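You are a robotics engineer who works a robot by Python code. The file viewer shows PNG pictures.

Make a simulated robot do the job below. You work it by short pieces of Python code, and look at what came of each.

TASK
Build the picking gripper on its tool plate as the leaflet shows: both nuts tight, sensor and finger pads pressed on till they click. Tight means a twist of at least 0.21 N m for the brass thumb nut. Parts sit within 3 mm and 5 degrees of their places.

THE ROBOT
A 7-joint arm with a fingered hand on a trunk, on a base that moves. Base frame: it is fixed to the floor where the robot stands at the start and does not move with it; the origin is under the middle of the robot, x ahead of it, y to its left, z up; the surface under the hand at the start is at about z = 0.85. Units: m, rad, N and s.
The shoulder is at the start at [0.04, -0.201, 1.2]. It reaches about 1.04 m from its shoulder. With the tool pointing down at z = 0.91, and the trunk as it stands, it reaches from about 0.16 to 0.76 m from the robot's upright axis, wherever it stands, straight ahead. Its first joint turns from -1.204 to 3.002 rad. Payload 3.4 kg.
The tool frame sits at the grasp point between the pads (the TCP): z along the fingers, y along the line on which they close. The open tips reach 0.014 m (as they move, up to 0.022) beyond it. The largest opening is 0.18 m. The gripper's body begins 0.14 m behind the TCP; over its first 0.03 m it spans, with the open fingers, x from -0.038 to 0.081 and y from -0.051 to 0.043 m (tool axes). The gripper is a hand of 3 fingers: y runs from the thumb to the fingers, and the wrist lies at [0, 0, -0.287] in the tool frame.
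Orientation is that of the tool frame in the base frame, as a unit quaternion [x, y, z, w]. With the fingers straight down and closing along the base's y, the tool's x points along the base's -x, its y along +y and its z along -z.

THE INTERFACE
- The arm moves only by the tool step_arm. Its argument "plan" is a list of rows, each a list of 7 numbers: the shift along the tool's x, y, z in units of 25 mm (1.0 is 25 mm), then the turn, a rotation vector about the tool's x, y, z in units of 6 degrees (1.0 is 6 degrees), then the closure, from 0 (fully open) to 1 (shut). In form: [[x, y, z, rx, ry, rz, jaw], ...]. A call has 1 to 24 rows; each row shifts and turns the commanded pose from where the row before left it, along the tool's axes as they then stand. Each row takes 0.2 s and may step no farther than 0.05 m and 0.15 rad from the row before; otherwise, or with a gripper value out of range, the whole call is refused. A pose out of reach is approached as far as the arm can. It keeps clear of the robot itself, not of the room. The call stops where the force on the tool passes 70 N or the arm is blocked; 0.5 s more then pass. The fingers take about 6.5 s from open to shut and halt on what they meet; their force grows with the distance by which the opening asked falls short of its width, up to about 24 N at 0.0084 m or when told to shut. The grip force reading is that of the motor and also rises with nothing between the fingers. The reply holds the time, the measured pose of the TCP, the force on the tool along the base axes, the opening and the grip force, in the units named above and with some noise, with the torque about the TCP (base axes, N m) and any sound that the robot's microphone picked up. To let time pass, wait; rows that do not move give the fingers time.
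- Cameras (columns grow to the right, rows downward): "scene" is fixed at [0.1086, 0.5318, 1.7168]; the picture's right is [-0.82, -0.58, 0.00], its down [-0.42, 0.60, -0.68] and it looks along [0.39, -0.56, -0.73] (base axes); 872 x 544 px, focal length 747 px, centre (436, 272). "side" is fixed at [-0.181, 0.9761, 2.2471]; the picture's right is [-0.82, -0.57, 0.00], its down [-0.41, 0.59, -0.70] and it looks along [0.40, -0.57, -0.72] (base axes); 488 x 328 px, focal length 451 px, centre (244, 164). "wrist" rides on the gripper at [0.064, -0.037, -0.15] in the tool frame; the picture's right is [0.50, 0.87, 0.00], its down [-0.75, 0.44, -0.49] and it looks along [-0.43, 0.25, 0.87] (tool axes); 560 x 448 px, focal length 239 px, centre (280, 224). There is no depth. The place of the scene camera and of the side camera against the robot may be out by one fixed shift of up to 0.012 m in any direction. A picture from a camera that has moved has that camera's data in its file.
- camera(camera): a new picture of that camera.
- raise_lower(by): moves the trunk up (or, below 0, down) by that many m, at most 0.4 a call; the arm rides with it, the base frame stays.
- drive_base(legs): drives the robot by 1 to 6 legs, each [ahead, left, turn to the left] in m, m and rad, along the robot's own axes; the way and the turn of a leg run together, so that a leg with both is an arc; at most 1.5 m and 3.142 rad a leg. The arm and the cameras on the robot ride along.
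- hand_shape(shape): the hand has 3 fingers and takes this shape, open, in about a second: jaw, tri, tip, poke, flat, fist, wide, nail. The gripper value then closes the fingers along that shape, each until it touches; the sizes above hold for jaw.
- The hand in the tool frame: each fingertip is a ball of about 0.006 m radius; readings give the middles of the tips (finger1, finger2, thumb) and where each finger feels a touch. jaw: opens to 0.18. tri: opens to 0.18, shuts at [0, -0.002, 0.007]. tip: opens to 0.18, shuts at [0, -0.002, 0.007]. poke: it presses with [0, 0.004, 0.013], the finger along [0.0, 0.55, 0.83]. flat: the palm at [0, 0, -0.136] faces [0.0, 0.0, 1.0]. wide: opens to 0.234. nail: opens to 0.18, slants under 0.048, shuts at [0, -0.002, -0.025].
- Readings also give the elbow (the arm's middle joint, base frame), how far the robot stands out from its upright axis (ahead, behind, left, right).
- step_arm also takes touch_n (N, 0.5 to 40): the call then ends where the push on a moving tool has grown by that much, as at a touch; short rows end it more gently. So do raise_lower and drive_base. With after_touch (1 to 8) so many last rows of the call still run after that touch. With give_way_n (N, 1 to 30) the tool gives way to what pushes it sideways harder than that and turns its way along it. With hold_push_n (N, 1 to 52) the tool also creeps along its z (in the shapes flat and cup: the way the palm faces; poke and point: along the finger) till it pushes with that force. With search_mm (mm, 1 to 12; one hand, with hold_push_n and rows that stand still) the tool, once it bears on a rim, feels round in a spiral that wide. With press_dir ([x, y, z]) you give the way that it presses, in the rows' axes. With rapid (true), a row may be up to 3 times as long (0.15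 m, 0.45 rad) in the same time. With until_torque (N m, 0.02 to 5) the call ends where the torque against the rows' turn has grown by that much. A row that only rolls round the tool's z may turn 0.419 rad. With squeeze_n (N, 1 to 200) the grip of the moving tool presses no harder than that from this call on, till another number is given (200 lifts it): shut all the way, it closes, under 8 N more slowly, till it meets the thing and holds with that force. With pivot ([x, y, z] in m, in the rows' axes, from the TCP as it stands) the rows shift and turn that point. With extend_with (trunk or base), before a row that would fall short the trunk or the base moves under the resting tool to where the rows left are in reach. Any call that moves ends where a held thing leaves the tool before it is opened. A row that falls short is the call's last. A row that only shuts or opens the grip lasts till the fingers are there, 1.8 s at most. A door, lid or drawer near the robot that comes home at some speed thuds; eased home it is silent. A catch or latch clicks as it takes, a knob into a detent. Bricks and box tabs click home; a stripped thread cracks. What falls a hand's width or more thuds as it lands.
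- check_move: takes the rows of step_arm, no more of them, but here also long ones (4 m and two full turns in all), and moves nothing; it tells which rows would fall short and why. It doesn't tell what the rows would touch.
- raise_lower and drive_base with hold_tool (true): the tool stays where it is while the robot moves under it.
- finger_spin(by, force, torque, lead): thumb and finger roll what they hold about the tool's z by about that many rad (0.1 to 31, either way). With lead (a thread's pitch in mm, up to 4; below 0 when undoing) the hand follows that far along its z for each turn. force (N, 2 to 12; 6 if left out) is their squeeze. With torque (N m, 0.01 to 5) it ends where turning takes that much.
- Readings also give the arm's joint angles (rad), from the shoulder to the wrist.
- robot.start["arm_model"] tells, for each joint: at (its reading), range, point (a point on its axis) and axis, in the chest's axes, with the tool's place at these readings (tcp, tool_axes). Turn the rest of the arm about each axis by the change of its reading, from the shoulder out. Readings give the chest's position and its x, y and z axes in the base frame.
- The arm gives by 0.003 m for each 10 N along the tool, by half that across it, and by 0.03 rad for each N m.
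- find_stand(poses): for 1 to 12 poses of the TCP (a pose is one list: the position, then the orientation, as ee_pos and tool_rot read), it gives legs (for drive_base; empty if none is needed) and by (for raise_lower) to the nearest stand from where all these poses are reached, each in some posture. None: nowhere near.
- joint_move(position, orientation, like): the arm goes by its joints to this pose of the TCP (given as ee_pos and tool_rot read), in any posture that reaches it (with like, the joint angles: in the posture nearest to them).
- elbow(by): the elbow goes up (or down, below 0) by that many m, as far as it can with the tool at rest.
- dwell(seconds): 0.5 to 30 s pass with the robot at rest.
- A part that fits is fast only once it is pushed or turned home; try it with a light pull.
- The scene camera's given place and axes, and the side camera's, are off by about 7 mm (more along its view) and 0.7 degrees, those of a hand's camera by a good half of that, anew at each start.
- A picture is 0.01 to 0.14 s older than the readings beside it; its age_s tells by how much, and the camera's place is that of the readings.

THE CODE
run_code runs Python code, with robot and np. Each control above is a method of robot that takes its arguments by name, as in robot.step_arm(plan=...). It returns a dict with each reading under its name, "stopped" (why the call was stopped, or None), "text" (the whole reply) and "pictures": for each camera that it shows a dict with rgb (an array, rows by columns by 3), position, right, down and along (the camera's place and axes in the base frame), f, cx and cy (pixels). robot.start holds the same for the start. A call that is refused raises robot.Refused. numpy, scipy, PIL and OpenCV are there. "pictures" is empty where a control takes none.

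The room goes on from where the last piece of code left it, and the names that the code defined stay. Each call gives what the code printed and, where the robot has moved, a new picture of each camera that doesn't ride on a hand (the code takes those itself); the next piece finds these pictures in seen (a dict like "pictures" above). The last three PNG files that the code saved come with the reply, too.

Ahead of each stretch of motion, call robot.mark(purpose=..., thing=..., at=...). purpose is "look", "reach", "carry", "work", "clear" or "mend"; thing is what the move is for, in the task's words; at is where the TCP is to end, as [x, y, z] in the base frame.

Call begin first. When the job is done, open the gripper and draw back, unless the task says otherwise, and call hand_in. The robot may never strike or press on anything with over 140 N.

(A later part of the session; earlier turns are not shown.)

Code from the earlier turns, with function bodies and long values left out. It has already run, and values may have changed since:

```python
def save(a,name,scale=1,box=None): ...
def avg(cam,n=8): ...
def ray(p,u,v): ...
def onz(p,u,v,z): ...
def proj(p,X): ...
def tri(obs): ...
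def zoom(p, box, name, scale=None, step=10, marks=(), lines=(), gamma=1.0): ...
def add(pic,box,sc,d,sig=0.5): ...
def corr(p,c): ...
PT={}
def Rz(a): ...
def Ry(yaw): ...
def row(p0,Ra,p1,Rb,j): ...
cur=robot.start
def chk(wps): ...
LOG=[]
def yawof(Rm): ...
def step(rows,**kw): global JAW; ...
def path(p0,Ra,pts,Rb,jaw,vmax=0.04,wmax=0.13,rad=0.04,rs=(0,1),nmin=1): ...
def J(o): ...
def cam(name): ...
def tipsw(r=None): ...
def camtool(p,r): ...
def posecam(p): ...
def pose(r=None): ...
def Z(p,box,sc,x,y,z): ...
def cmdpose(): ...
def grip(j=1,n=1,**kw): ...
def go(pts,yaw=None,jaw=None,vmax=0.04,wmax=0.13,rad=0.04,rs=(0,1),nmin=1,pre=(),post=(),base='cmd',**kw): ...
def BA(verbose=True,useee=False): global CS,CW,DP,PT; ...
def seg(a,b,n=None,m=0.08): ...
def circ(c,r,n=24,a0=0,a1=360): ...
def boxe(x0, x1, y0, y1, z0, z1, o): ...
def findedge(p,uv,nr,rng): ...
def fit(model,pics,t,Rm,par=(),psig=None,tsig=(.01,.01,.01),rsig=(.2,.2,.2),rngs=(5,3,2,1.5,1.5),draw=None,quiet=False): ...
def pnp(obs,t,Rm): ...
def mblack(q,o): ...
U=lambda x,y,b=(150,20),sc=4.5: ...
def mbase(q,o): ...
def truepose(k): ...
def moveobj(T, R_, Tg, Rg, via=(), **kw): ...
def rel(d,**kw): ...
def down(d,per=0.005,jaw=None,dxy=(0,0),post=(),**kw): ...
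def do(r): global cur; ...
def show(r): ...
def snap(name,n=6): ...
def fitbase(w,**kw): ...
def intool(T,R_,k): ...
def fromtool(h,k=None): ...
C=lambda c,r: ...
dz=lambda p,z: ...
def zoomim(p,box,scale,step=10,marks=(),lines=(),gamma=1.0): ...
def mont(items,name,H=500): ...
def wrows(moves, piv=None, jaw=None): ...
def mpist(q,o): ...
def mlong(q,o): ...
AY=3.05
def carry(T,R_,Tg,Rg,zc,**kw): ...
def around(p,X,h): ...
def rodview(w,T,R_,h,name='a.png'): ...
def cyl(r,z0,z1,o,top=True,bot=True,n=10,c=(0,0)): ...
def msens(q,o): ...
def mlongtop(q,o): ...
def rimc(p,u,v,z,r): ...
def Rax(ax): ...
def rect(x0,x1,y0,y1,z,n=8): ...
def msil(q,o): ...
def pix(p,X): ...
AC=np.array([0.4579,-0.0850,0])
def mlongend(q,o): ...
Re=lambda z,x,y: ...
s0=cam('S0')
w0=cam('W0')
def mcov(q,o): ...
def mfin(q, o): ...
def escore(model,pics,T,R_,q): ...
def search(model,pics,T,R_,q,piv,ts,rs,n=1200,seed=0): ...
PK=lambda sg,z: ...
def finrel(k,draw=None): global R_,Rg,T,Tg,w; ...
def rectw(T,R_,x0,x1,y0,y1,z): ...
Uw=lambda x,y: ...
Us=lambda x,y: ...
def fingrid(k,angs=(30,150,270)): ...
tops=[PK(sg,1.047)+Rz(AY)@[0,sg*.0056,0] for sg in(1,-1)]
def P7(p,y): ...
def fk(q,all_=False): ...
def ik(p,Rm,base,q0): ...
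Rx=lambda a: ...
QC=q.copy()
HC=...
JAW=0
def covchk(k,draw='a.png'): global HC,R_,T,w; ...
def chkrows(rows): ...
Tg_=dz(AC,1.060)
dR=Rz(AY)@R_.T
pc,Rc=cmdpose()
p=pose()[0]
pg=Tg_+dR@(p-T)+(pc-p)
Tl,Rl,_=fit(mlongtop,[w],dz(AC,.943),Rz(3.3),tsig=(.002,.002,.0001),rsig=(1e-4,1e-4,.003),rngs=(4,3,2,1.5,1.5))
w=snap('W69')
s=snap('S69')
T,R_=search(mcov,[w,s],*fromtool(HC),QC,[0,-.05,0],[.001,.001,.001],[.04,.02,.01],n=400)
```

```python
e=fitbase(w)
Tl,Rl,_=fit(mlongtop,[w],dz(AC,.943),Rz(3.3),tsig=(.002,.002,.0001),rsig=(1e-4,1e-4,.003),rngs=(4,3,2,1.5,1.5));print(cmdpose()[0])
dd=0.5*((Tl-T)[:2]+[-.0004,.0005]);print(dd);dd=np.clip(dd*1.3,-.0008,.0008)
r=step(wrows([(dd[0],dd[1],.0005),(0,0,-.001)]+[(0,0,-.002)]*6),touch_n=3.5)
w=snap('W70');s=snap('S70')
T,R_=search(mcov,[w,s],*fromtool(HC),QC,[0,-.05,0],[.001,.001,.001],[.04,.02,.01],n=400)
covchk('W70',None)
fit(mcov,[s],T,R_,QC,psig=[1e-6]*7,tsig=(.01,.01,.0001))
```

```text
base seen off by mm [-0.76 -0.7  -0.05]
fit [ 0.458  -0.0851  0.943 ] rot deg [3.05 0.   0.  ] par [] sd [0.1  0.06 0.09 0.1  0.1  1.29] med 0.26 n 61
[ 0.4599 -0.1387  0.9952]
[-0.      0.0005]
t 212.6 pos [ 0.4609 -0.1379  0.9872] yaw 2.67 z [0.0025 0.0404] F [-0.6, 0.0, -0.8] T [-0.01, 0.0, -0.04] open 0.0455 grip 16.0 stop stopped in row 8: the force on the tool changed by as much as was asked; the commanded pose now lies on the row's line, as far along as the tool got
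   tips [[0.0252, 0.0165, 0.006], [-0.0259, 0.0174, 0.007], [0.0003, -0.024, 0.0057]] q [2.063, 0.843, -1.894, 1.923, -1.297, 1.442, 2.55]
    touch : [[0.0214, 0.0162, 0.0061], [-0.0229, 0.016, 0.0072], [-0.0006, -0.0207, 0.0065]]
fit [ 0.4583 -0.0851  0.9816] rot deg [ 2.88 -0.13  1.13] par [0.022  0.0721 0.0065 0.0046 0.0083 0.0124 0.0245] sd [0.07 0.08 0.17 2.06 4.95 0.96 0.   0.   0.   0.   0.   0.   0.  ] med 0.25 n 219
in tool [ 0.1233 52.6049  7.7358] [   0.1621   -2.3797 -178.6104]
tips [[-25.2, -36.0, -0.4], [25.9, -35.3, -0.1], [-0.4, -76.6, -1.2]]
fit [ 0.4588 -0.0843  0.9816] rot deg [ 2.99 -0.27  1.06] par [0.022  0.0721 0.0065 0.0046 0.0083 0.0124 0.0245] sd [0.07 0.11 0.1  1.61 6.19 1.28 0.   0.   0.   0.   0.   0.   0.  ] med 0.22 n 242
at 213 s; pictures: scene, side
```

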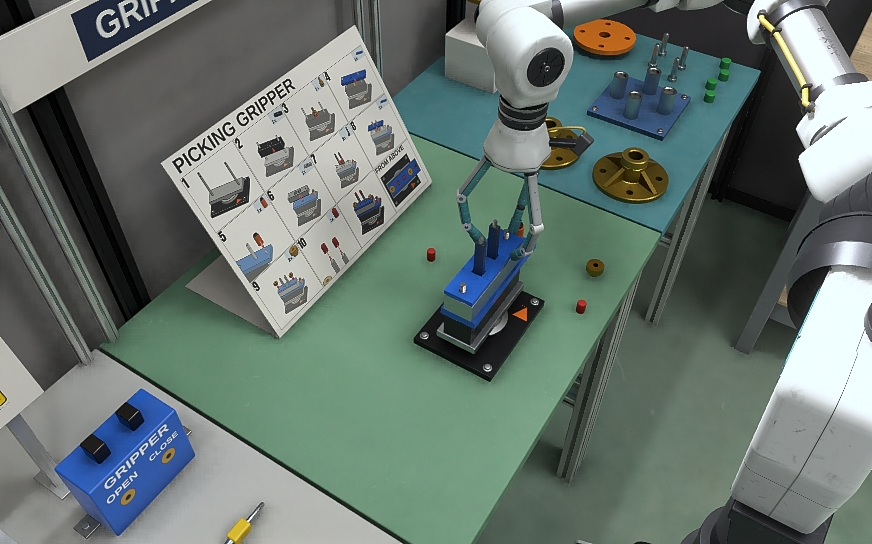

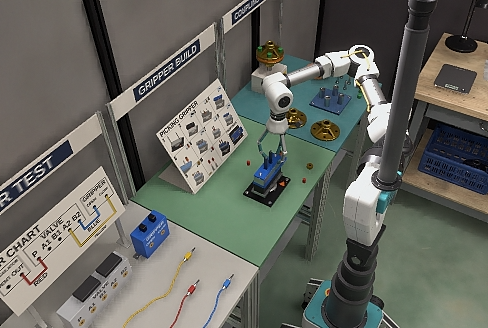

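```python
robot.mark(purpose='clear',thing='blue cover plate',at=[0.461,-0.138,1.02])
step([[0,0,0,0,0,0,J(0.056)]],squeeze_n=200)
NF=PT['nutF']+[0,-.0008,0]
robot.mark(purpose='reach',thing='first brass thumb nut',at=[NF[0],NF[1],0.87])
go([[None,None,1.025],[NF[0],NF[1]-.006,1.025],[NF[0],NF[1],0.905]],20,lambda u:J(0.056) if u<.3 else J(0.044),vmax=0.022,rad=0.022,rs=(0.15,0.6))
w=snap('W71');s=snap('S71')
TCA,RCA,_=fit(mcov,[s],[.4583,-.0845,.980],Rz(AY),QC,psig=[1e-6]*7,tsig=(.0003,.0003,.003),rngs=(3,2,1.5,1.5))
def mnut(q,o): return [circ((0,0,0),q[0],48),circ((0,0,0),q[1],24)]
T,R_,QN=fit(mnut,[w,s0,w0],PT['nutF'],np.eye(3),[.0145,.004],tsig=(.002,.002,.001),rsig=(1e-4,1e-4,1e-4),rngs=(3,2,1.5,1))
T,R_,_=fit(mnut,[w],T,np.eye(3),QN,psig=[1e-6]*2,tsig=(.002,.002,.0001),rsig=(1e-4,1e-4,1e-4),rngs=(3,2,1.5,1))
tn=PT['nutN']
mont([(w,around(w,T,32),dict(lines=[C(T,QN[0]),C(T,QN[1])])),(s,around(s,tn,15),dict(gamma=.6)),(s,around(s,tn,15),dict(gamma=.6,lines=[C(tn,.0145),C(dz(tn,-.011),.0145),C(dz(tn,-.018),.008)]))],'a.png',450)
```

```text
t 214.2 pos [ 0.4606 -0.1371  0.988 ] yaw 2.78 z [0.0054 0.0442] F [0.3, 0.9, 0.8] T [-0.03, 0.04, 0.03] open 0.0551 grip 0.1 stop None
   tips [[0.0284, 0.0174, 0.0074], [-0.0286, 0.0182, 0.0065], [0.0005, -0.0325, 0.0073]] q [2.063, 0.843, -1.892, 1.923, -1.299, 1.44, 2.552]
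    mean force : [-0.01, -0.03, 0.31]
    touch : [None, None, [0.0, -0.0399, 0.0089]]
t 217.3 pos [ 0.4818 -0.2285  0.9039] yaw 19.75 z [-0.0021  0.0048] F [-0.1, -0.6, 0.1] T [-0.01, 0.01, -0.02] open 0.0437 grip 0.0 stop None
   tips [[0.0239, 0.0137, 0.0066], [-0.0246, 0.014, 0.0066], [-0.0007, -0.0277, 0.007]] q [1.948, 1.002, -1.962, 1.876, -1.454, 1.396, 2.065]
   err mm [-0.6003  0.8129 -1.1   ]
fit [ 0.459  -0.0841  0.9812] rot deg [ 2.95 -0.33  0.54] par [0.022  0.0721 0.0065 0.0046 0.0083 0.0124 0.0245] sd [0.15 0.26 0.32 1.59 5.59 1.23 0.   0.   0.   0.   0.   0.   0.  ] med 0.17 n 256
fit [ 0.481  -0.2295  0.8668] rot deg [-0.  0. -0.] par [0.0138 0.004 ] sd [0.07 0.06 0.14 0.1  0.1  0.1  0.05 0.06] med 0.29 n 196
fit [ 0.4809 -0.2295  0.8668] rot deg [-0. -0.  0.] par [0.0138 0.004 ] sd [0.05 0.06 0.1  0.1  0.1  0.1  0.   0.  ] med 0.06 n 72
at 217 s; pictures: scene, side, a.png
```

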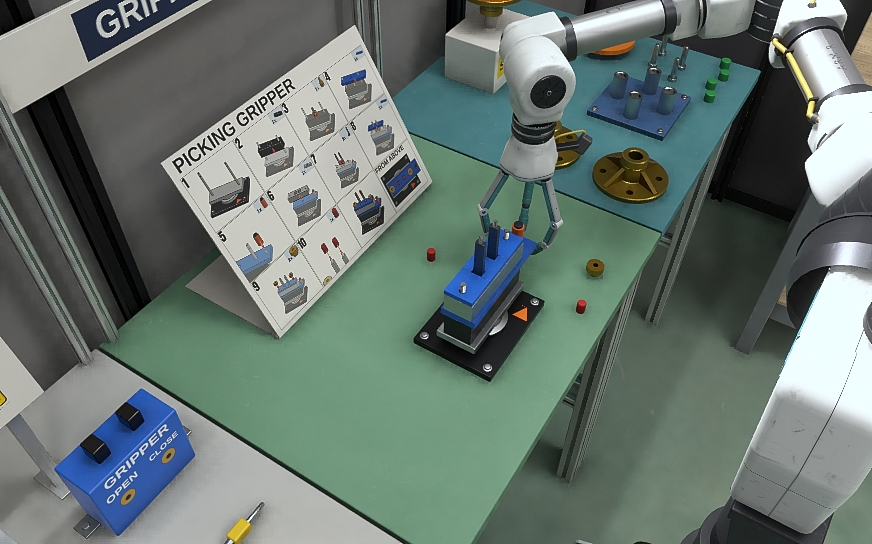

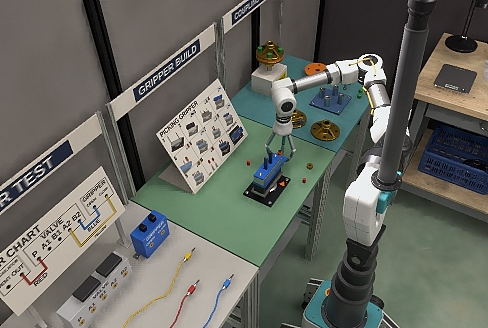

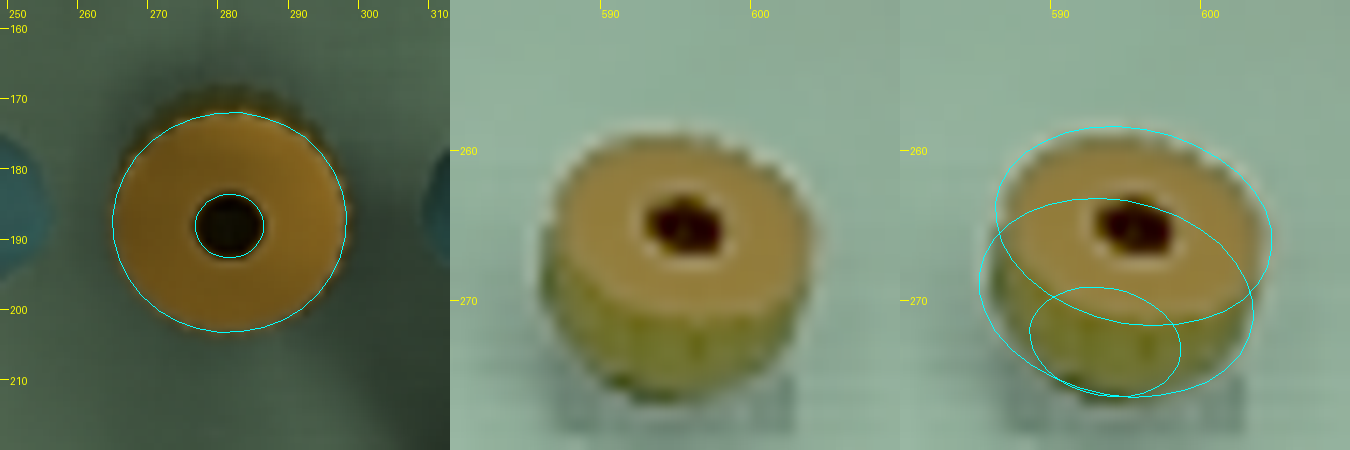

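```python
g=T-Ry(20)@[.0005,.001,0];TN=T
go([g[0],g[1],0.8692],20,J(0.04),vmax=0.012)
w=snap('W72')
T,R_,_=fit(mnut,[w],TN,np.eye(3),QN,psig=[1e-6]*2,tsig=(.002,.002,.001),rsig=(1e-4,1e-4,1e-4),rngs=(3,2,1.5,1));b=intool(T,R_,'W72')[0];sc=escore(mnut,[w],T,R_,QN);print(b,sc)
if np.hypot(b[0]-.0005,b[1]-.001)<.0025 and sc>2:
    r=grip(1,3,squeeze_n=10)
    w=snap('W73')
    T,R_,_=fit(mnut,[w],T,np.eye(3),QN,psig=[1e-6]*2,tsig=(.002,.002,.001),rsig=(.03,.03,1e-4),rngs=(4,3,2,1.5,1),draw='a.png');HN=intool(T,R_,'W73');print(HN[0])
```

```text
t 218.6 pos [ 0.4825 -0.2301  0.869 ] yaw 19.73 z [-0.0018  0.0038] F [-0.5, -0.2, -0.5] T [0.0, 0.01, -0.01] open 0.0405 grip 0.0 stop None
   tips [[0.0233, 0.0127, 0.007], [-0.0234, 0.0135, 0.0066], [0.0001, -0.0269, 0.0068]] q [1.885, 0.998, -1.977, 1.869, -1.503, 1.339, 2.068]
   err mm [ 0.7983  0.2142 -0.2   ]
fit [ 0.4812 -0.2299  0.8672] rot deg [-0.  0. -0.] par [0.0138 0.004 ] sd [0.12 0.17 0.41 0.1  0.1  0.1  0.   0.  ] med 0.13 n 72
[0.0011 0.0006 0.0018] 3.8848335509940575
t 220.1 pos [ 0.4824 -0.2301  0.8688] yaw 19.71 z [-0.0018  0.0041] F [-0.2, -0.1, -0.3] T [0.02, -0.02, -0.01] open 0.0247 grip 9.9 stop None
   tips [[0.0154, 0.0095, 0.0072], [-0.0148, 0.0087, 0.0074], [0.0007, -0.0162, 0.0063]] q [1.885, 0.998, -1.977, 1.869, -1.504, 1.339, 2.07]
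    mean force : [-0.21, -0.17, 0.18]
    touch : [[0.0118, 0.0082, 0.0076], [-0.0124, 0.0066, 0.0064], [0.0005, -0.0118, 0.0056]]
fit [ 0.4812 -0.2289  0.8675] rot deg [ 0.   -1.47 -0.34] par [0.0138 0.004 ] sd [ 0.16  0.22  0.54 13.16 13.46  0.1   0.    0.  ] med 0.14 n 72
[0.0007 0.0015 0.0013]
at 220 s; pictures: scene, side, a.png
```

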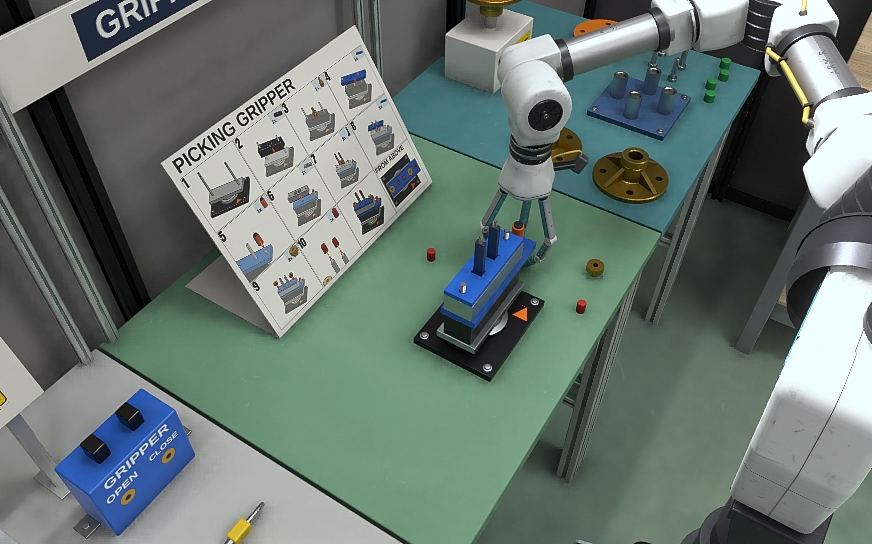

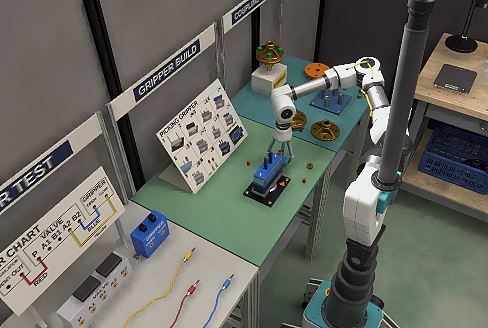

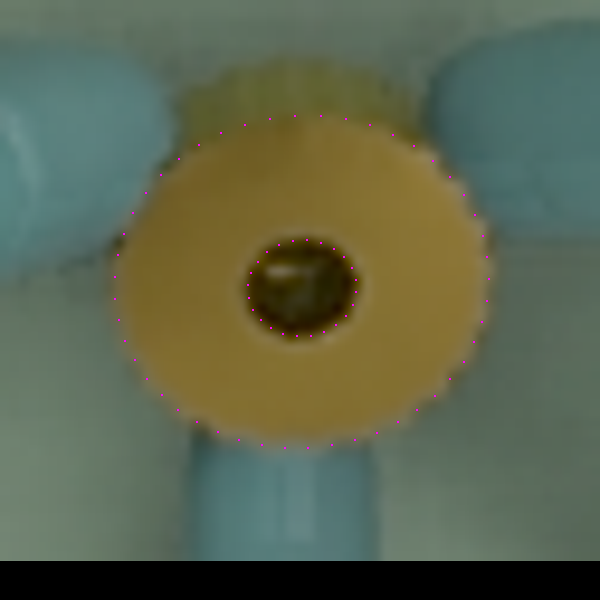

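```python
ROD=lambda sg,T0=None,R0_=None:(dz(AC,0) if T0 is None else np.r_[T0[:2],0])+(Rz(AY) if R0_ is None else R0_)@[0,sg*.06,0]+[0,0,.9947]
g=ROD(1)-Ry(70)@[.0007,.0015,0]
robot.mark(purpose='carry',thing='first brass thumb nut',at=[g[0],g[1],1.01])
go([[.484,-.234,1.095],[g[0],g[1],1.095],[g[0],g[1],1.019]],70,vmax=0.028,rad=0.035,rs=(0.35,0.8))
def mcovtop(q,o):
    hw,hl=QC[:2]
    return [seg((s_*hw,-hl,0),(s_*hw,hl,0),40,.02) for s_ in(-1,1)]+[seg((-hw,s_*hl,0),(hw,s_*hl,0),20) for s_ in(-1,1)]
def nutchk(k,sg,name='a.png'):
    global w,s,T,R_,Tc,Rc_,HN
    w=snap('W'+k);s=snap('S'+k)
    Tc,Rc_,_=fit(mcovtop,[w],dz(AC,.9812),Rz(3.0),tsig=(.002,.002,.0003),rsig=(1e-4,1e-4,.003),rngs=(3,2,1.5,1.5))
    T,R_,_=fit(mnut,[w],fromtool(HN)[0],np.eye(3),QN,psig=[1e-6]*2,tsig=(.002,.002,.0002),rsig=(.02,.02,1e-4),rngs=(3,2,1.5,1));HN=intool(T,R_,'W'+k)
    rod=ROD(sg,Tc,Rc_);print('in tool',HN[0],'nut-rod',T-rod,'cmd-meas',cmdpose()[0]-pose()[0])
    rs=PT['rL' if sg>0 else 'rR']+[0,-.0002,0]
    if name: mont([(w,around(w,T,50),dict(gamma=.7,lines=[C(np.r_[rod[:2],T[2]],QN[0]),rectw(Tc,Rc_,-.022,.022,-.072,.072,0),C(rod,.003)])),(s,around(s,dz(T,-.01),24),dict(gamma=.6,lines=[C(np.r_[rs[:2],T[2]],QN[1]),C(np.r_[rs[:2],T[2]],QN[0])]))],name,500)
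    return T-rod
d=nutchk('74',1)
```

```text
t 224.6 pos [ 0.4584 -0.0239  1.0182] yaw 70.17 z [ 0.0002 -0.004 ] F [-0.2, -0.2, 0.5] T [-0.03, -0.04, 0.02] open 0.0236 grip 10.0 stop None
   tips [[0.015, 0.01, 0.0069], [-0.0148, 0.0095, 0.0057], [0.0, -0.0154, 0.0067]] q [2.026, 0.532, -1.759, 1.799, -1.25, 1.513, 1.58]
    touch : [[0.0113, 0.0079, 0.0073], [-0.0118, 0.0072, 0.0065], [0.0001, -0.0126, 0.0065]]
   err mm [ 2.0435  1.0402 -0.8   ]
fit [ 0.459  -0.0844  0.9813] rot deg [ 2.71 -0.    0.  ] par [] sd [0.1  0.19 0.28 0.1  0.1  1.68] med 0.74 n 29
fit [ 0.4572 -0.0245  1.0169] rot deg [-0.01  1.1  -0.58] par [0.0138 0.004 ] sd [ 0.05  0.1   0.19 10.35 13.33  0.1   0.    0.  ] med 0.13 n 72
in tool [0.001  0.0009 0.0013] nut-rod [ 0.001  -0.0001  0.0222] cmd-meas [-0.0014 -0.0016  0.0007]
at 225 s; pictures: scene, side, a.png
```

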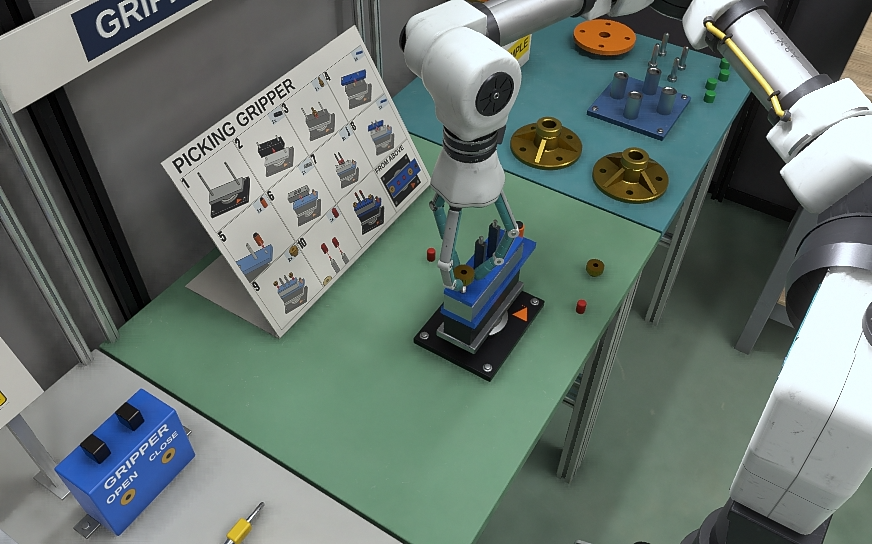

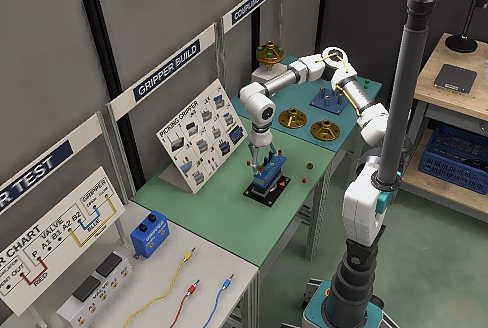

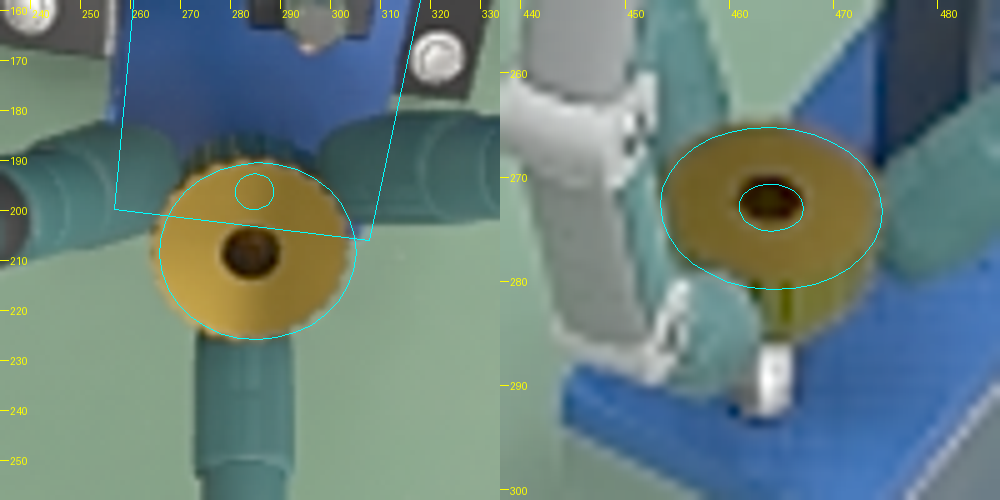

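```python
e=fitbase(w,draw='b.png')
rod=PT['rL']+e;print(T-rod)
Ts,_,_=fit(mnut,[s],T,np.eye(3),QN,psig=[1e-6]*2,tsig=(.003,.003,.00001),rsig=(1e-4,1e-4,1e-4),rngs=(2,1.5,1));print(Ts-PT['rL'])
dd=-0.5*((T-rod)+(Ts-PT['rL']))[:2]-0.4*(cmdpose()[0]-pose()[0])[:2];print(dd)
if np.linalg.norm(dd)<.002:
    r=step(wrows([(dd[0],dd[1],-.0015)]+[(0,0,-.0015)]*10),touch_n=3)
    d=nutchk('75',1);e=fitbase(w);print(T-PT['rL']-e)
```

```text
base seen off by mm [ 1.87 -0.59 -0.02]
[0.0002 0.0001 0.0222]
fit [ 0.456  -0.0251  1.0169] rot deg [0. 0. 0.] par [0.0138 0.004 ] sd [0.1  0.12 0.01 0.1  0.1  0.1  0.   0.  ] med 0.2 n 65
[ 0.0008 -0.0011  0.0222]
[0.     0.0011]
t 227.5 pos [ 0.4558 -0.0252  1.0053] yaw 70.12 z [-0.0002 -0.0024] F [0.2, 0.0, 1.1] T [0.03, 0.01, 0.03] open 0.0243 grip 9.8 stop stopped in row 11: the force on the tool changed by as much as was asked; the commanded pose now lies on the row's line, as far along as the tool got
   tips [[0.015, 0.008, 0.0059], [-0.0148, 0.0095, 0.0057], [0.0, -0.0154, 0.0067]] q [2.007, 0.534, -1.768, 1.81, -1.271, 1.496, 1.585]
    touch : [[0.0119, 0.0069, 0.0056], [-0.013, 0.0073, 0.0055], [0.0003, -0.0127, 0.007]]
fit [ 0.4582 -0.0852  0.9808] rot deg [ 3.  0. -0.] par [] sd [0.04 0.15 0.19 0.1  0.1  0.98] med 0.18 n 74
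fit [ 0.4547 -0.0255  1.004 ] rot deg [-0.    0.69 -0.36] par [0.0138 0.004 ] sd [ 0.05  0.1   0.19  9.75 12.6   0.1   0.    0.  ] med 0.14 n 72
in tool [0.0007 0.0009 0.0013] nut-rod [-0.0004 -0.0003  0.0093] cmd-meas [ 0.0006  0.0008 -0.0009]
base seen off by mm [-0.69 -1.62  0.06]
[0.0002 0.0001 0.0092]
at 228 s; pictures: scene, side, b.png, a.png
```

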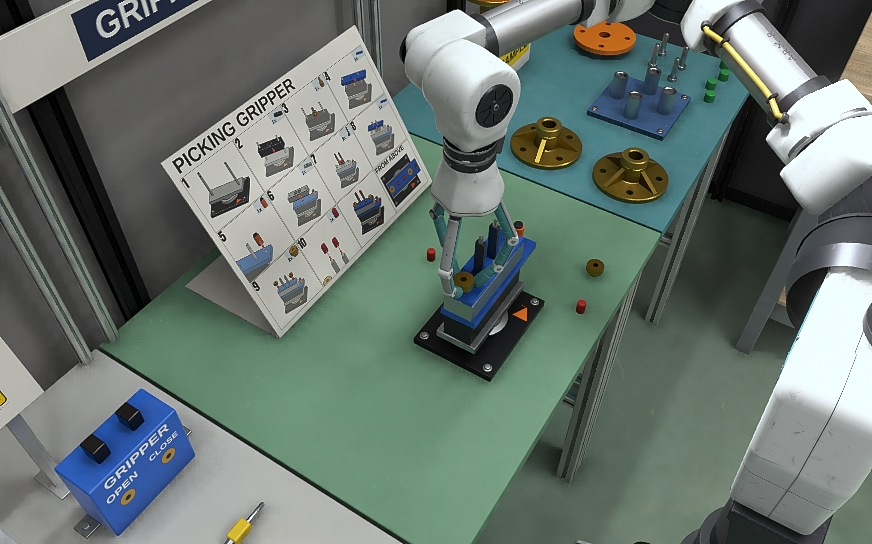

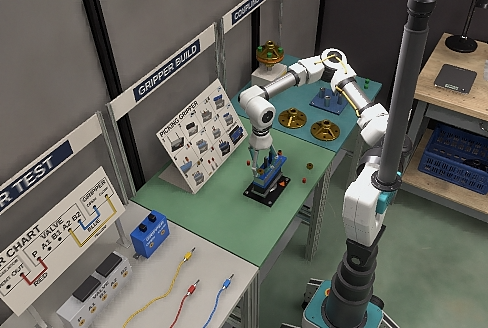

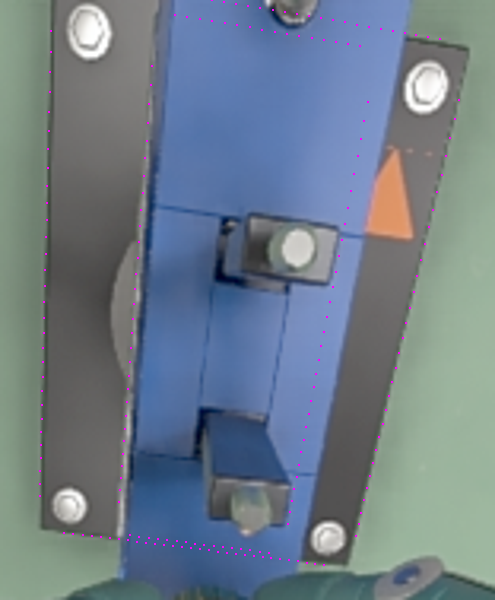

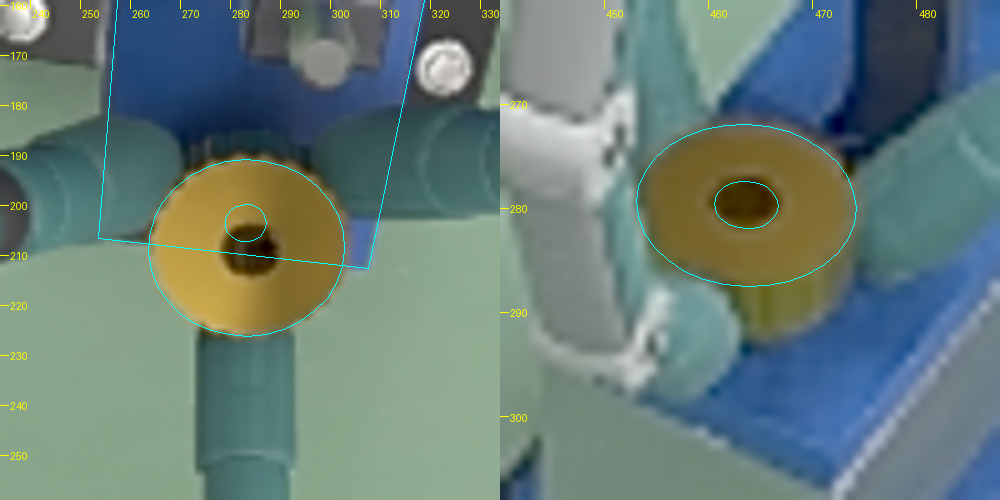

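```python
robot.mark(purpose='work',thing='first brass thumb nut',at=[0.456,-0.025,1.0])
r=do(robot.finger_spin(by=0.5,lead=1.25,force=6));print(r['text'])
d=nutchk('76',1)
```

```text
t 231.7 pos [ 0.4561 -0.0249  1.005 ] yaw 41.70 z [-0.0043  0.0001] F [0.8, -0.6, -0.2] T [0.01, 0.03, 0.03] open 0.0339 grip 0.1 stop None
   tips [[0.0195, 0.0122, 0.0069], [-0.0201, 0.011, 0.0071], [-0.0002, -0.023, 0.0071]] q [1.981, 0.538, -1.737, 1.806, -1.285, 1.517, 2.086]
    mean force : [-0.02, -1.11, 0.87]
    fingers rolled : 0.506
    strokes : 1
clock: 231.7
ee_pos: [0.4561, -0.0249, 1.005]
tool_rot: [-0.355, 0.935, 0.003, -0.002]
contact_force: [0.8, -0.6, -0.2]
mean force: [-0.02, -1.11, 0.87]
wrist_torque: [0.01, 0.03, 0.03]
opening: 0.0339
grasp_force: 0.1
shape: tip
fingertips: [[0.0195, 0.0122, 0.0069], [-0.0201, 0.011, 0.0071], [-0.0002, -0.023, 0.0071]]
joint angles: [1.981, 0.538, -1.737, 1.806, -1.285, 1.517, 2.086]
elbow: [0.3719, -0.3676, 1.3039]
trunk travel left (down, up): [-0.302, 0.24]
robot x, y, heading: [0.0012, -0.0015, 0.003]
stands out: [0.566, 0.255, 0.238, 0.445]
chest position: [0.0244, -0.0042, 1.1961]
chest axes: [[0.9972, 0.0063, -0.0741], [-0.0061, 1.0, 0.0033], [0.0742, -0.0028, 0.9972]]
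fingers rolled: 0.506
strokes: 1
fit [ 0.4573 -0.0859  0.9828] rot deg [ 3.19 -0.   -0.  ] par [] sd [0.04 0.15 0.21 0.1  0.1  0.9 ] med 0.34 n 76
fit [ 0.4545 -0.0254  1.0038] rot deg [-0.    0.67 -0.57] par [0.0138 0.004 ] sd [ 0.05  0.1   0.19 10.09 13.36  0.1   0.    0.  ] med 0.17 n 72
in tool [0.0015 0.0007 0.0013] nut-rod [0.0005 0.0006 0.0091] cmd-meas [ 0.0003  0.0003 -0.0005]
at 232 s; pictures: scene, side, a.png
```

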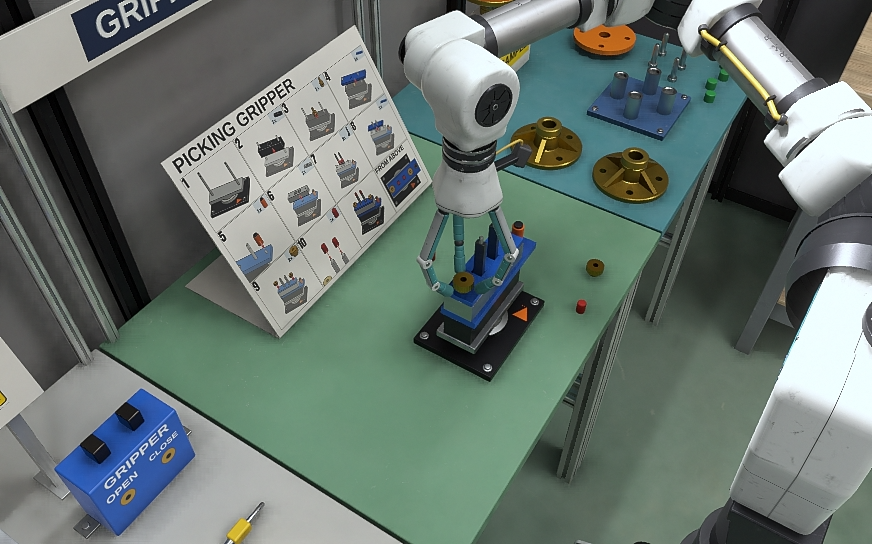

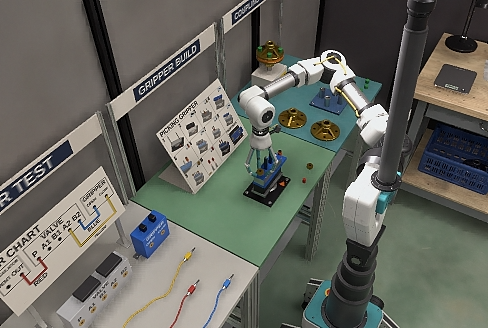

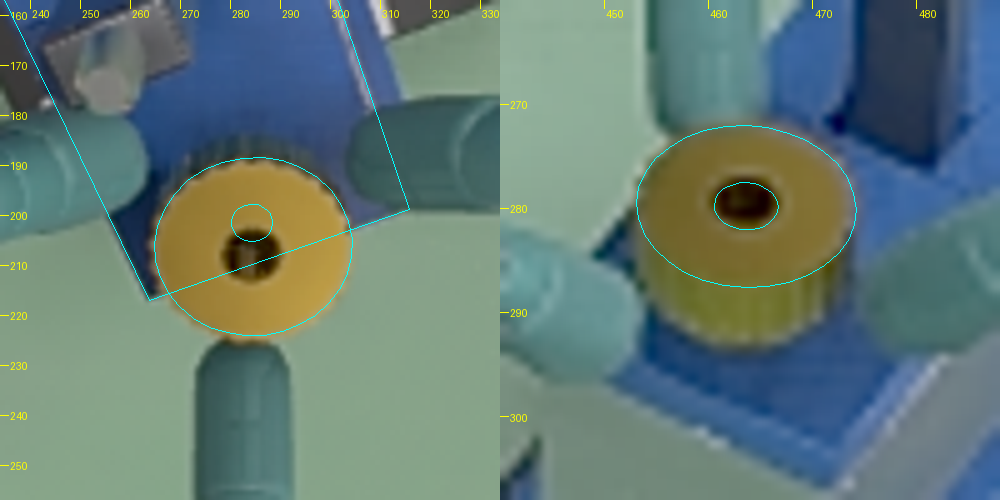

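```python
PIV=[0.0007,0.0009,0];JO=J(0.034)
def quiet(rows,**kw):
    global JAW,cur
    r=dict(robot.step_arm(plan=[[float(x) for x in w_] for w_ in rows],**kw));JAW=rows[-1][6]
    _,r['R']=posecam(robot.camera(camera='wrist')['pictures']['wrist']);r['P']=np.array(r['ee_pos']);cur=r;LOG.append({k:v for k,v in r.items() if k!='pictures'});return r
def brief(r): print('t',r['clock'],r['P'],'yaw %.1f'%yawof(r['R']),'F',r['contact_force'],'T',r['wrist_torque'],'g',r['grasp_force'],r['opening'],r['stopped'] or '',r.get('heard',''))
def stroke(y0,amp=70,dzs=0.00025,sq=7,tq=0.12,press=0.0005):
    back=((y0-yawof(cmdpose()[1])+180)%360)-180;rows=[]
    if JAW>0.95: rows.append([0,0,0,0,0,0,JO])
    n=max(1,int(np.ceil(abs(back)/23.8)))
    rows+=[[0,0,-press/.025/n,0,0,-back/6/n,JO]]*n+[[0,0,0,0,0,0,1]]
    r=quiet(rows,pivot=PIV,squeeze_n=sq)
    if r['stopped']: brief(r);return r
    r=quiet([[0,0,(press+dzs)/.025/4,0,0,amp/6/4,1]]*4,pivot=PIV,until_torque=tq);brief(r);return r
def nutz(k,sg):
    s=snap('S'+k);rs=PT['rL' if sg>0 else 'rR']+[.0003,-.0003,0]
    Ts,_,_=fit(mnut,[s],np.r_[rs[:2],pose()[0][2]-.0013],np.eye(3),QN,psig=[1e-6]*2,tsig=(.00005,.00005,.003),rsig=(1e-4,1e-4,1e-4),rngs=(2,1.5,1),quiet=True)
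    w=snap('W'+k);T,R_,_=fit(mnut,[w],pose()[0]+pose()[1]@[.0008,.001,.0013],np.eye(3),QN,psig=[1e-6]*2,tsig=(.002,.002,.002),rsig=(1e-3,1e-3,1e-4),rngs=(3,2,1.5,1),quiet=True)
    print('nut top: scene %.4f'%Ts[2],'wrist',T,'in tool',intool(T,R_,'W'+k)[0]);return Ts[2]
nutz('77',1)
for i in range(4):
    r=stroke(98)
    if r['stopped']: break
nutz('78',1)
```

```text
nut top: scene 1.0043 wrist [ 0.4544 -0.0259  1.0048] in tool [0.002  0.0004 0.0002]
t 235.5 [ 0.4566 -0.0246  1.0056] yaw 28.1 F [0.5, -1.2, 1.6] T [0.0, -0.01, 0.0] g 7.0 0.0241  
t 239.9 [ 0.4562 -0.025   1.0054] yaw 28.1 F [-1.4, -0.4, -0.4] T [0.04, 0.04, 0.04] g 5.1 0.025  
t 244.1 [ 0.4547 -0.0251  1.0041] yaw 28.1 F [-0.2, 1.2, 0.1] T [0.0, 0.0, 0.0] g 6.9 0.0257  
t 248.7 [ 0.4569 -0.0241  1.0038] yaw 28.1 F [0.4, -2.1, 0.3] T [0.03, 0.01, 0.02] g 6.7 0.0244  
nut top: scene 1.0032 wrist [ 0.4552 -0.0239  1.0037] in tool [0.0014 0.001  0.0001]
at 249 s; pictures: scene, side
```

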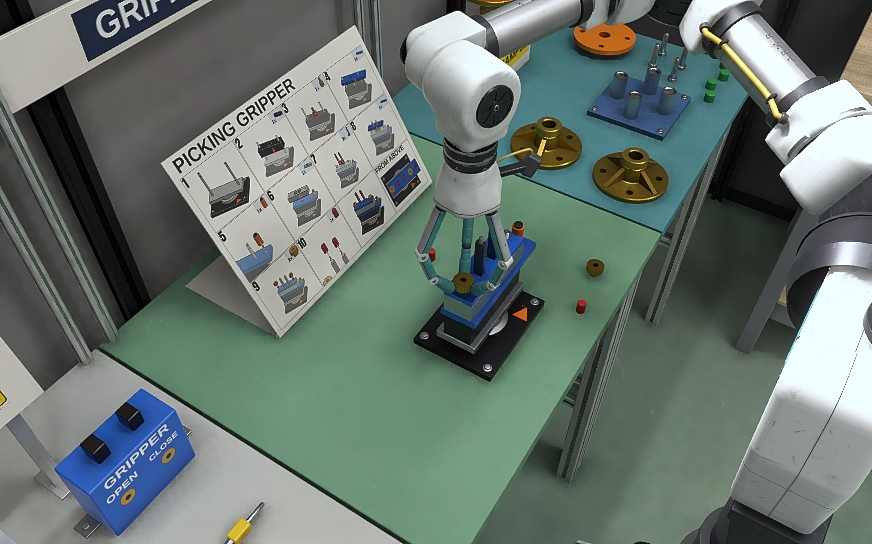

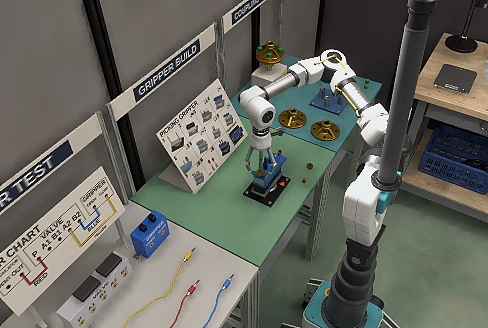

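```python
for i in range(10):
    r=stroke(98,dzs=0.00028)
    if r['stopped']: break
    if i%5==4: nutz('79',1)
nutz('79',1);print(cmdpose()[0])
```

```text
t 253.1 [ 0.456  -0.0244  1.0039] yaw 28.0 F [1.3, -0.5, 0.3] T [-0.02, 0.02, 0.02] g 4.1 0.0258  
t 257.9 [ 0.4553 -0.0252  1.0043] yaw 27.7 F [-1.2, 1.0, 0.1] T [0.0, 0.02, 0.01] g 6.8 0.0237  
t 262.3 [ 0.4564 -0.0247  1.003 ] yaw 27.9 F [1.3, -1.7, -0.2] T [0.02, -0.02, 0.03] g 5.8 0.022  
t 266.8 [ 0.4554 -0.0238  1.0032] yaw 28.0 F [0.3, -1.0, -0.5] T [-0.01, 0.02, 0.01] g 6.7 0.0241  
t 271.4 [ 0.4578 -0.0244  1.0028] yaw 28.0 F [2.0, -0.7, 1.2] T [0.02, -0.02, 0.01] g 6.9 0.0243  
nut top: scene 1.0021 wrist [ 0.4555 -0.0246  1.0012] in tool [0.0021 0.0009 0.0016]
t 275.9 [ 0.4567 -0.0247  1.0023] yaw 27.8 F [-1.0, -1.4, -0.9] T [0.02, 0.04, 0.02] g 7.0 0.0254  
t 280.7 [ 0.4564 -0.0263  1.0029] yaw 28.2 F [0.8, -1.3, 0.3] T [-0.01, -0.03, 0.02] g 7.3 0.0229  
t 285.5 [ 0.4566 -0.0254  1.0027] yaw 27.8 F [-0.5, 0.0, 0.4] T [-0.02, 0.03, 0.04] g 6.3 0.0236  
t 290.1 [ 0.4565 -0.0236  1.0024] yaw 27.8 F [0.2, -1.6, 0.9] T [0.01, 0.08, 0.01] g 5.3 0.0239  
t 294.6 [ 0.4562 -0.0255  1.0018] yaw 28.1 F [0.1, -0.9, 0.7] T [-0.02, 0.01, 0.05] g 5.1 0.0246  
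nut top: scene 1.0009 wrist [ 0.4543 -0.0255  1.0009] in tool [0.0017 0.0009 0.0009]
nut top: scene 1.0009 wrist [ 0.4543 -0.0255  1.0009] in tool [0.0016 0.0009 0.0009]
[ 0.4565 -0.0245  1.0022]
at 295 s; pictures: scene, side
```

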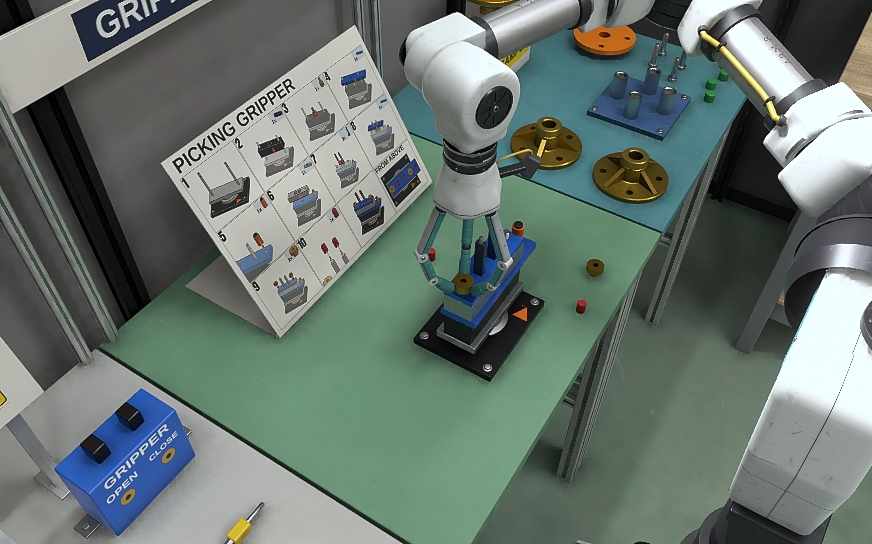

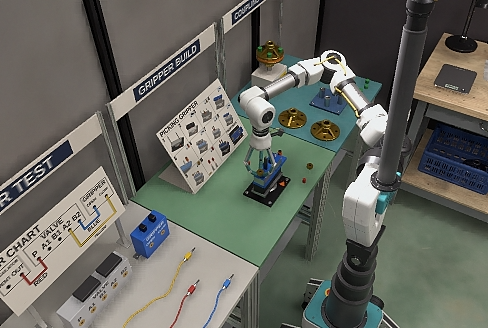

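```python
zs=[1.0009]
for i in range(12):
    r=stroke(98,dzs=0.00024,tq=0.1)
    zs.append(nutz('79',1))
    if r['stopped'] or r['wrist_torque'][2]>0.09 or (len(zs)>3 and zs[-4]-zs[-1]<0.00025): break
```

```text
t 299.3 [ 0.456  -0.0245  1.0024] yaw 27.7 F [0.7, -2.8, -0.5] T [-0.01, 0.0, 0.02] g 5.2 0.0252  
nut top: scene 1.0005 wrist [ 0.4539 -0.0247  1.0019] in tool [0.0019 0.0008 0.0005]
t 303.9 [ 0.4564 -0.025   1.0025] yaw 27.9 F [-0.7, -0.6, 1.1] T [0.0, 0.02, 0.06] g 6.8 0.0247  
nut top: scene 1.0004 wrist [ 0.4543 -0.0252  1.0013] in tool [0.002  0.0008 0.0012]
t 308.1 [ 0.457  -0.0251  1.0024] yaw 28.2 F [0.1, -2.0, -0.5] T [-0.02, 0.0, 0.0] g 6.0 0.0248  
nut top: scene 1.0001 wrist [ 0.4554 -0.0252  1.0019] in tool [0.0014 0.0007 0.0005]
t 312.9 [ 0.4551 -0.0243  1.001 ] yaw 27.8 F [-1.2, -2.4, 0.2] T [0.0, 0.01, 0.01] g 5.3 0.0242  
nut top: scene 1.0000 wrist [ 0.4536 -0.0248  1.0003] in tool [0.0016 0.0002 0.0007]
t 317.4 [ 0.4566 -0.0242  1.0014] yaw 28.0 F [1.5, -0.7, 0.9] T [-0.04, -0.02, 0.01] g 4.8 0.0251  
nut top: scene 0.9997 wrist [ 0.4546 -0.0245  1.0006] in tool [0.0019 0.0007 0.0008]
t 322.0 [ 0.4573 -0.0253  1.0012] yaw 28.0 F [0.9, -1.6, 0.0] T [0.0, -0.02, 0.01] g 7.6 0.0252  
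nut top: scene 0.9995 wrist [ 0.4553 -0.0254  1.0004] in tool [0.0018 0.0008 0.0008]
t 326.1 [ 0.455  -0.0256  1.0013] yaw 28.0 F [0.3, -1.6, -0.7] T [0.0, 0.0, 0.04] g 4.9 0.0223  
nut top: scene 0.9991 wrist [ 0.4532 -0.0258  1.0002] in tool [0.0017 0.0007 0.0011]
t 331.0 [ 0.4554 -0.0248  1.0006] yaw 28.9 F [-0.7, -0.9, 1.3] T [0.0, 0.02, 0.13] g 7.1 0.0242 stopped in row 4: the torque grew by the amount asked; the commanded pose is now the measured one 
nut top: scene 0.9990 wrist [ 0.4533 -0.0247  0.9999] in tool [0.0018 0.0011 0.0008]
at 331 s; pictures: scene, side
```

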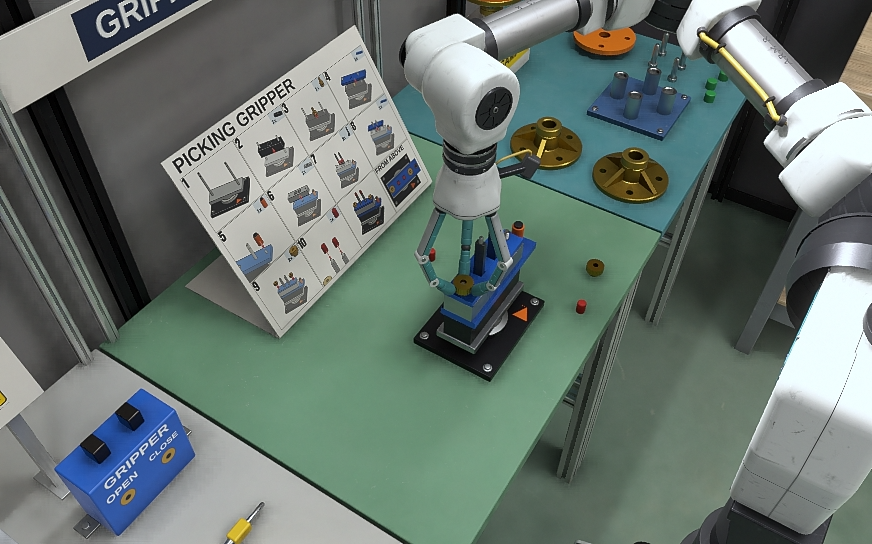

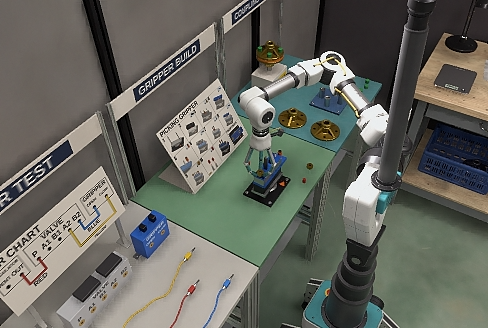

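```python
def tighten(y0,tq=0.27):
    back=((y0-yawof(cmdpose()[1])+180)%360)-180;n=max(1,int(np.ceil(abs(back)/23.8)))
    r=quiet([[0,0,0,0,0,0,JO]]+[[0,0,0,0,0,-back/6/n,JO]]*n+[[0,0,0,0,0,0,1]]*3,pivot=PIV,squeeze_n=22);brief(r)
    r=quiet([[0,0,0,0,0,2/6,1]]*24,pivot=PIV,until_torque=tq);brief(r);print(r['fingertips'],r.get('touch'));return r
r=tighten(90)
nutz('80',1)
```

```text
t 334.2 [ 0.4569 -0.0247  0.9999] yaw 90.1 F [2.5, 1.7, 0.0] T [-0.01, 0.03, -0.01] g 22.3 0.0235  
t 341.8 [ 0.458  -0.0249  0.9996] yaw 57.7 F [3.3, -0.3, 0.1] T [0.02, 0.03, 0.25] g 22.4 0.0226 stopped in row 18: the torque grew by the amount asked; the commanded pose is now the measured one 
[[0.0167, 0.0097, 0.0065], [-0.0147, 0.0093, 0.0074], [0.0, -0.0139, 0.007]] [[0.0133, 0.009, 0.0073], [-0.0113, 0.0084, 0.007], [0.0012, -0.0105, 0.0064]]
nut top: scene 0.9988 wrist [ 0.4547 -0.025   0.9995] in tool [0.0018 0.0027 0.0001]
at 342 s; pictures: scene, side
```

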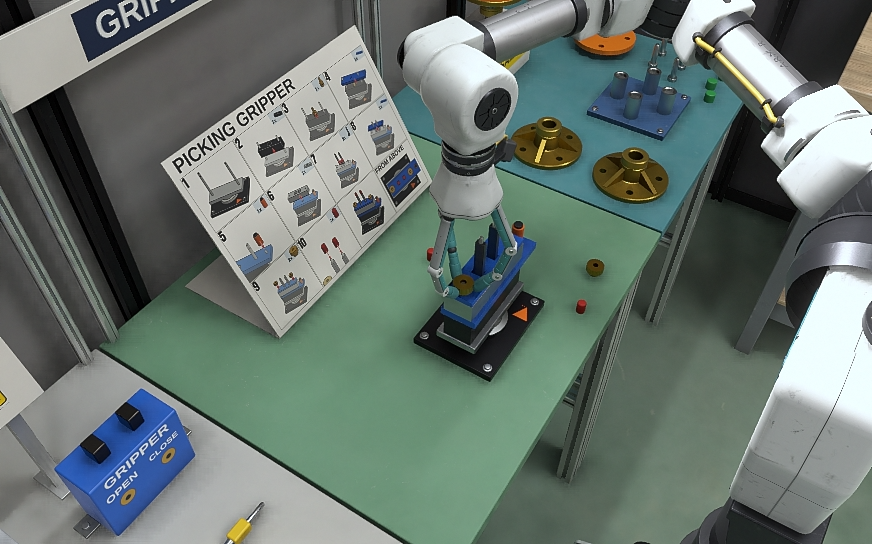

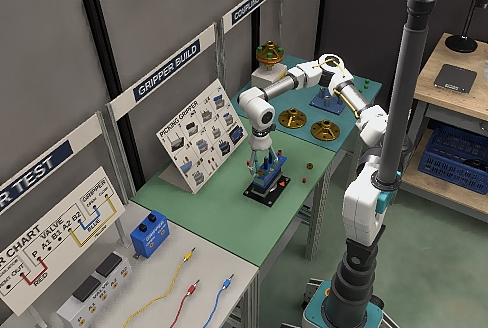

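```python
r=quiet([[0,0,0,0,0,2/6,1]]*4,pivot=PIV);brief(r)
for i in range(2): r=robot.dwell(seconds=0.5);print(r['wrist_torque'],r.get('heard'))
```

```text
t 343.1 [ 0.4566 -0.0259  0.9989] yaw 49.7 F [0.6, -3.1, -0.3] T [-0.01, -0.03, 0.28] g 22.2 0.0226  
[0.0, -0.02, 0.23] None
[-0.01, -0.02, 0.28] None
at 344 s; pictures: scene, side
```

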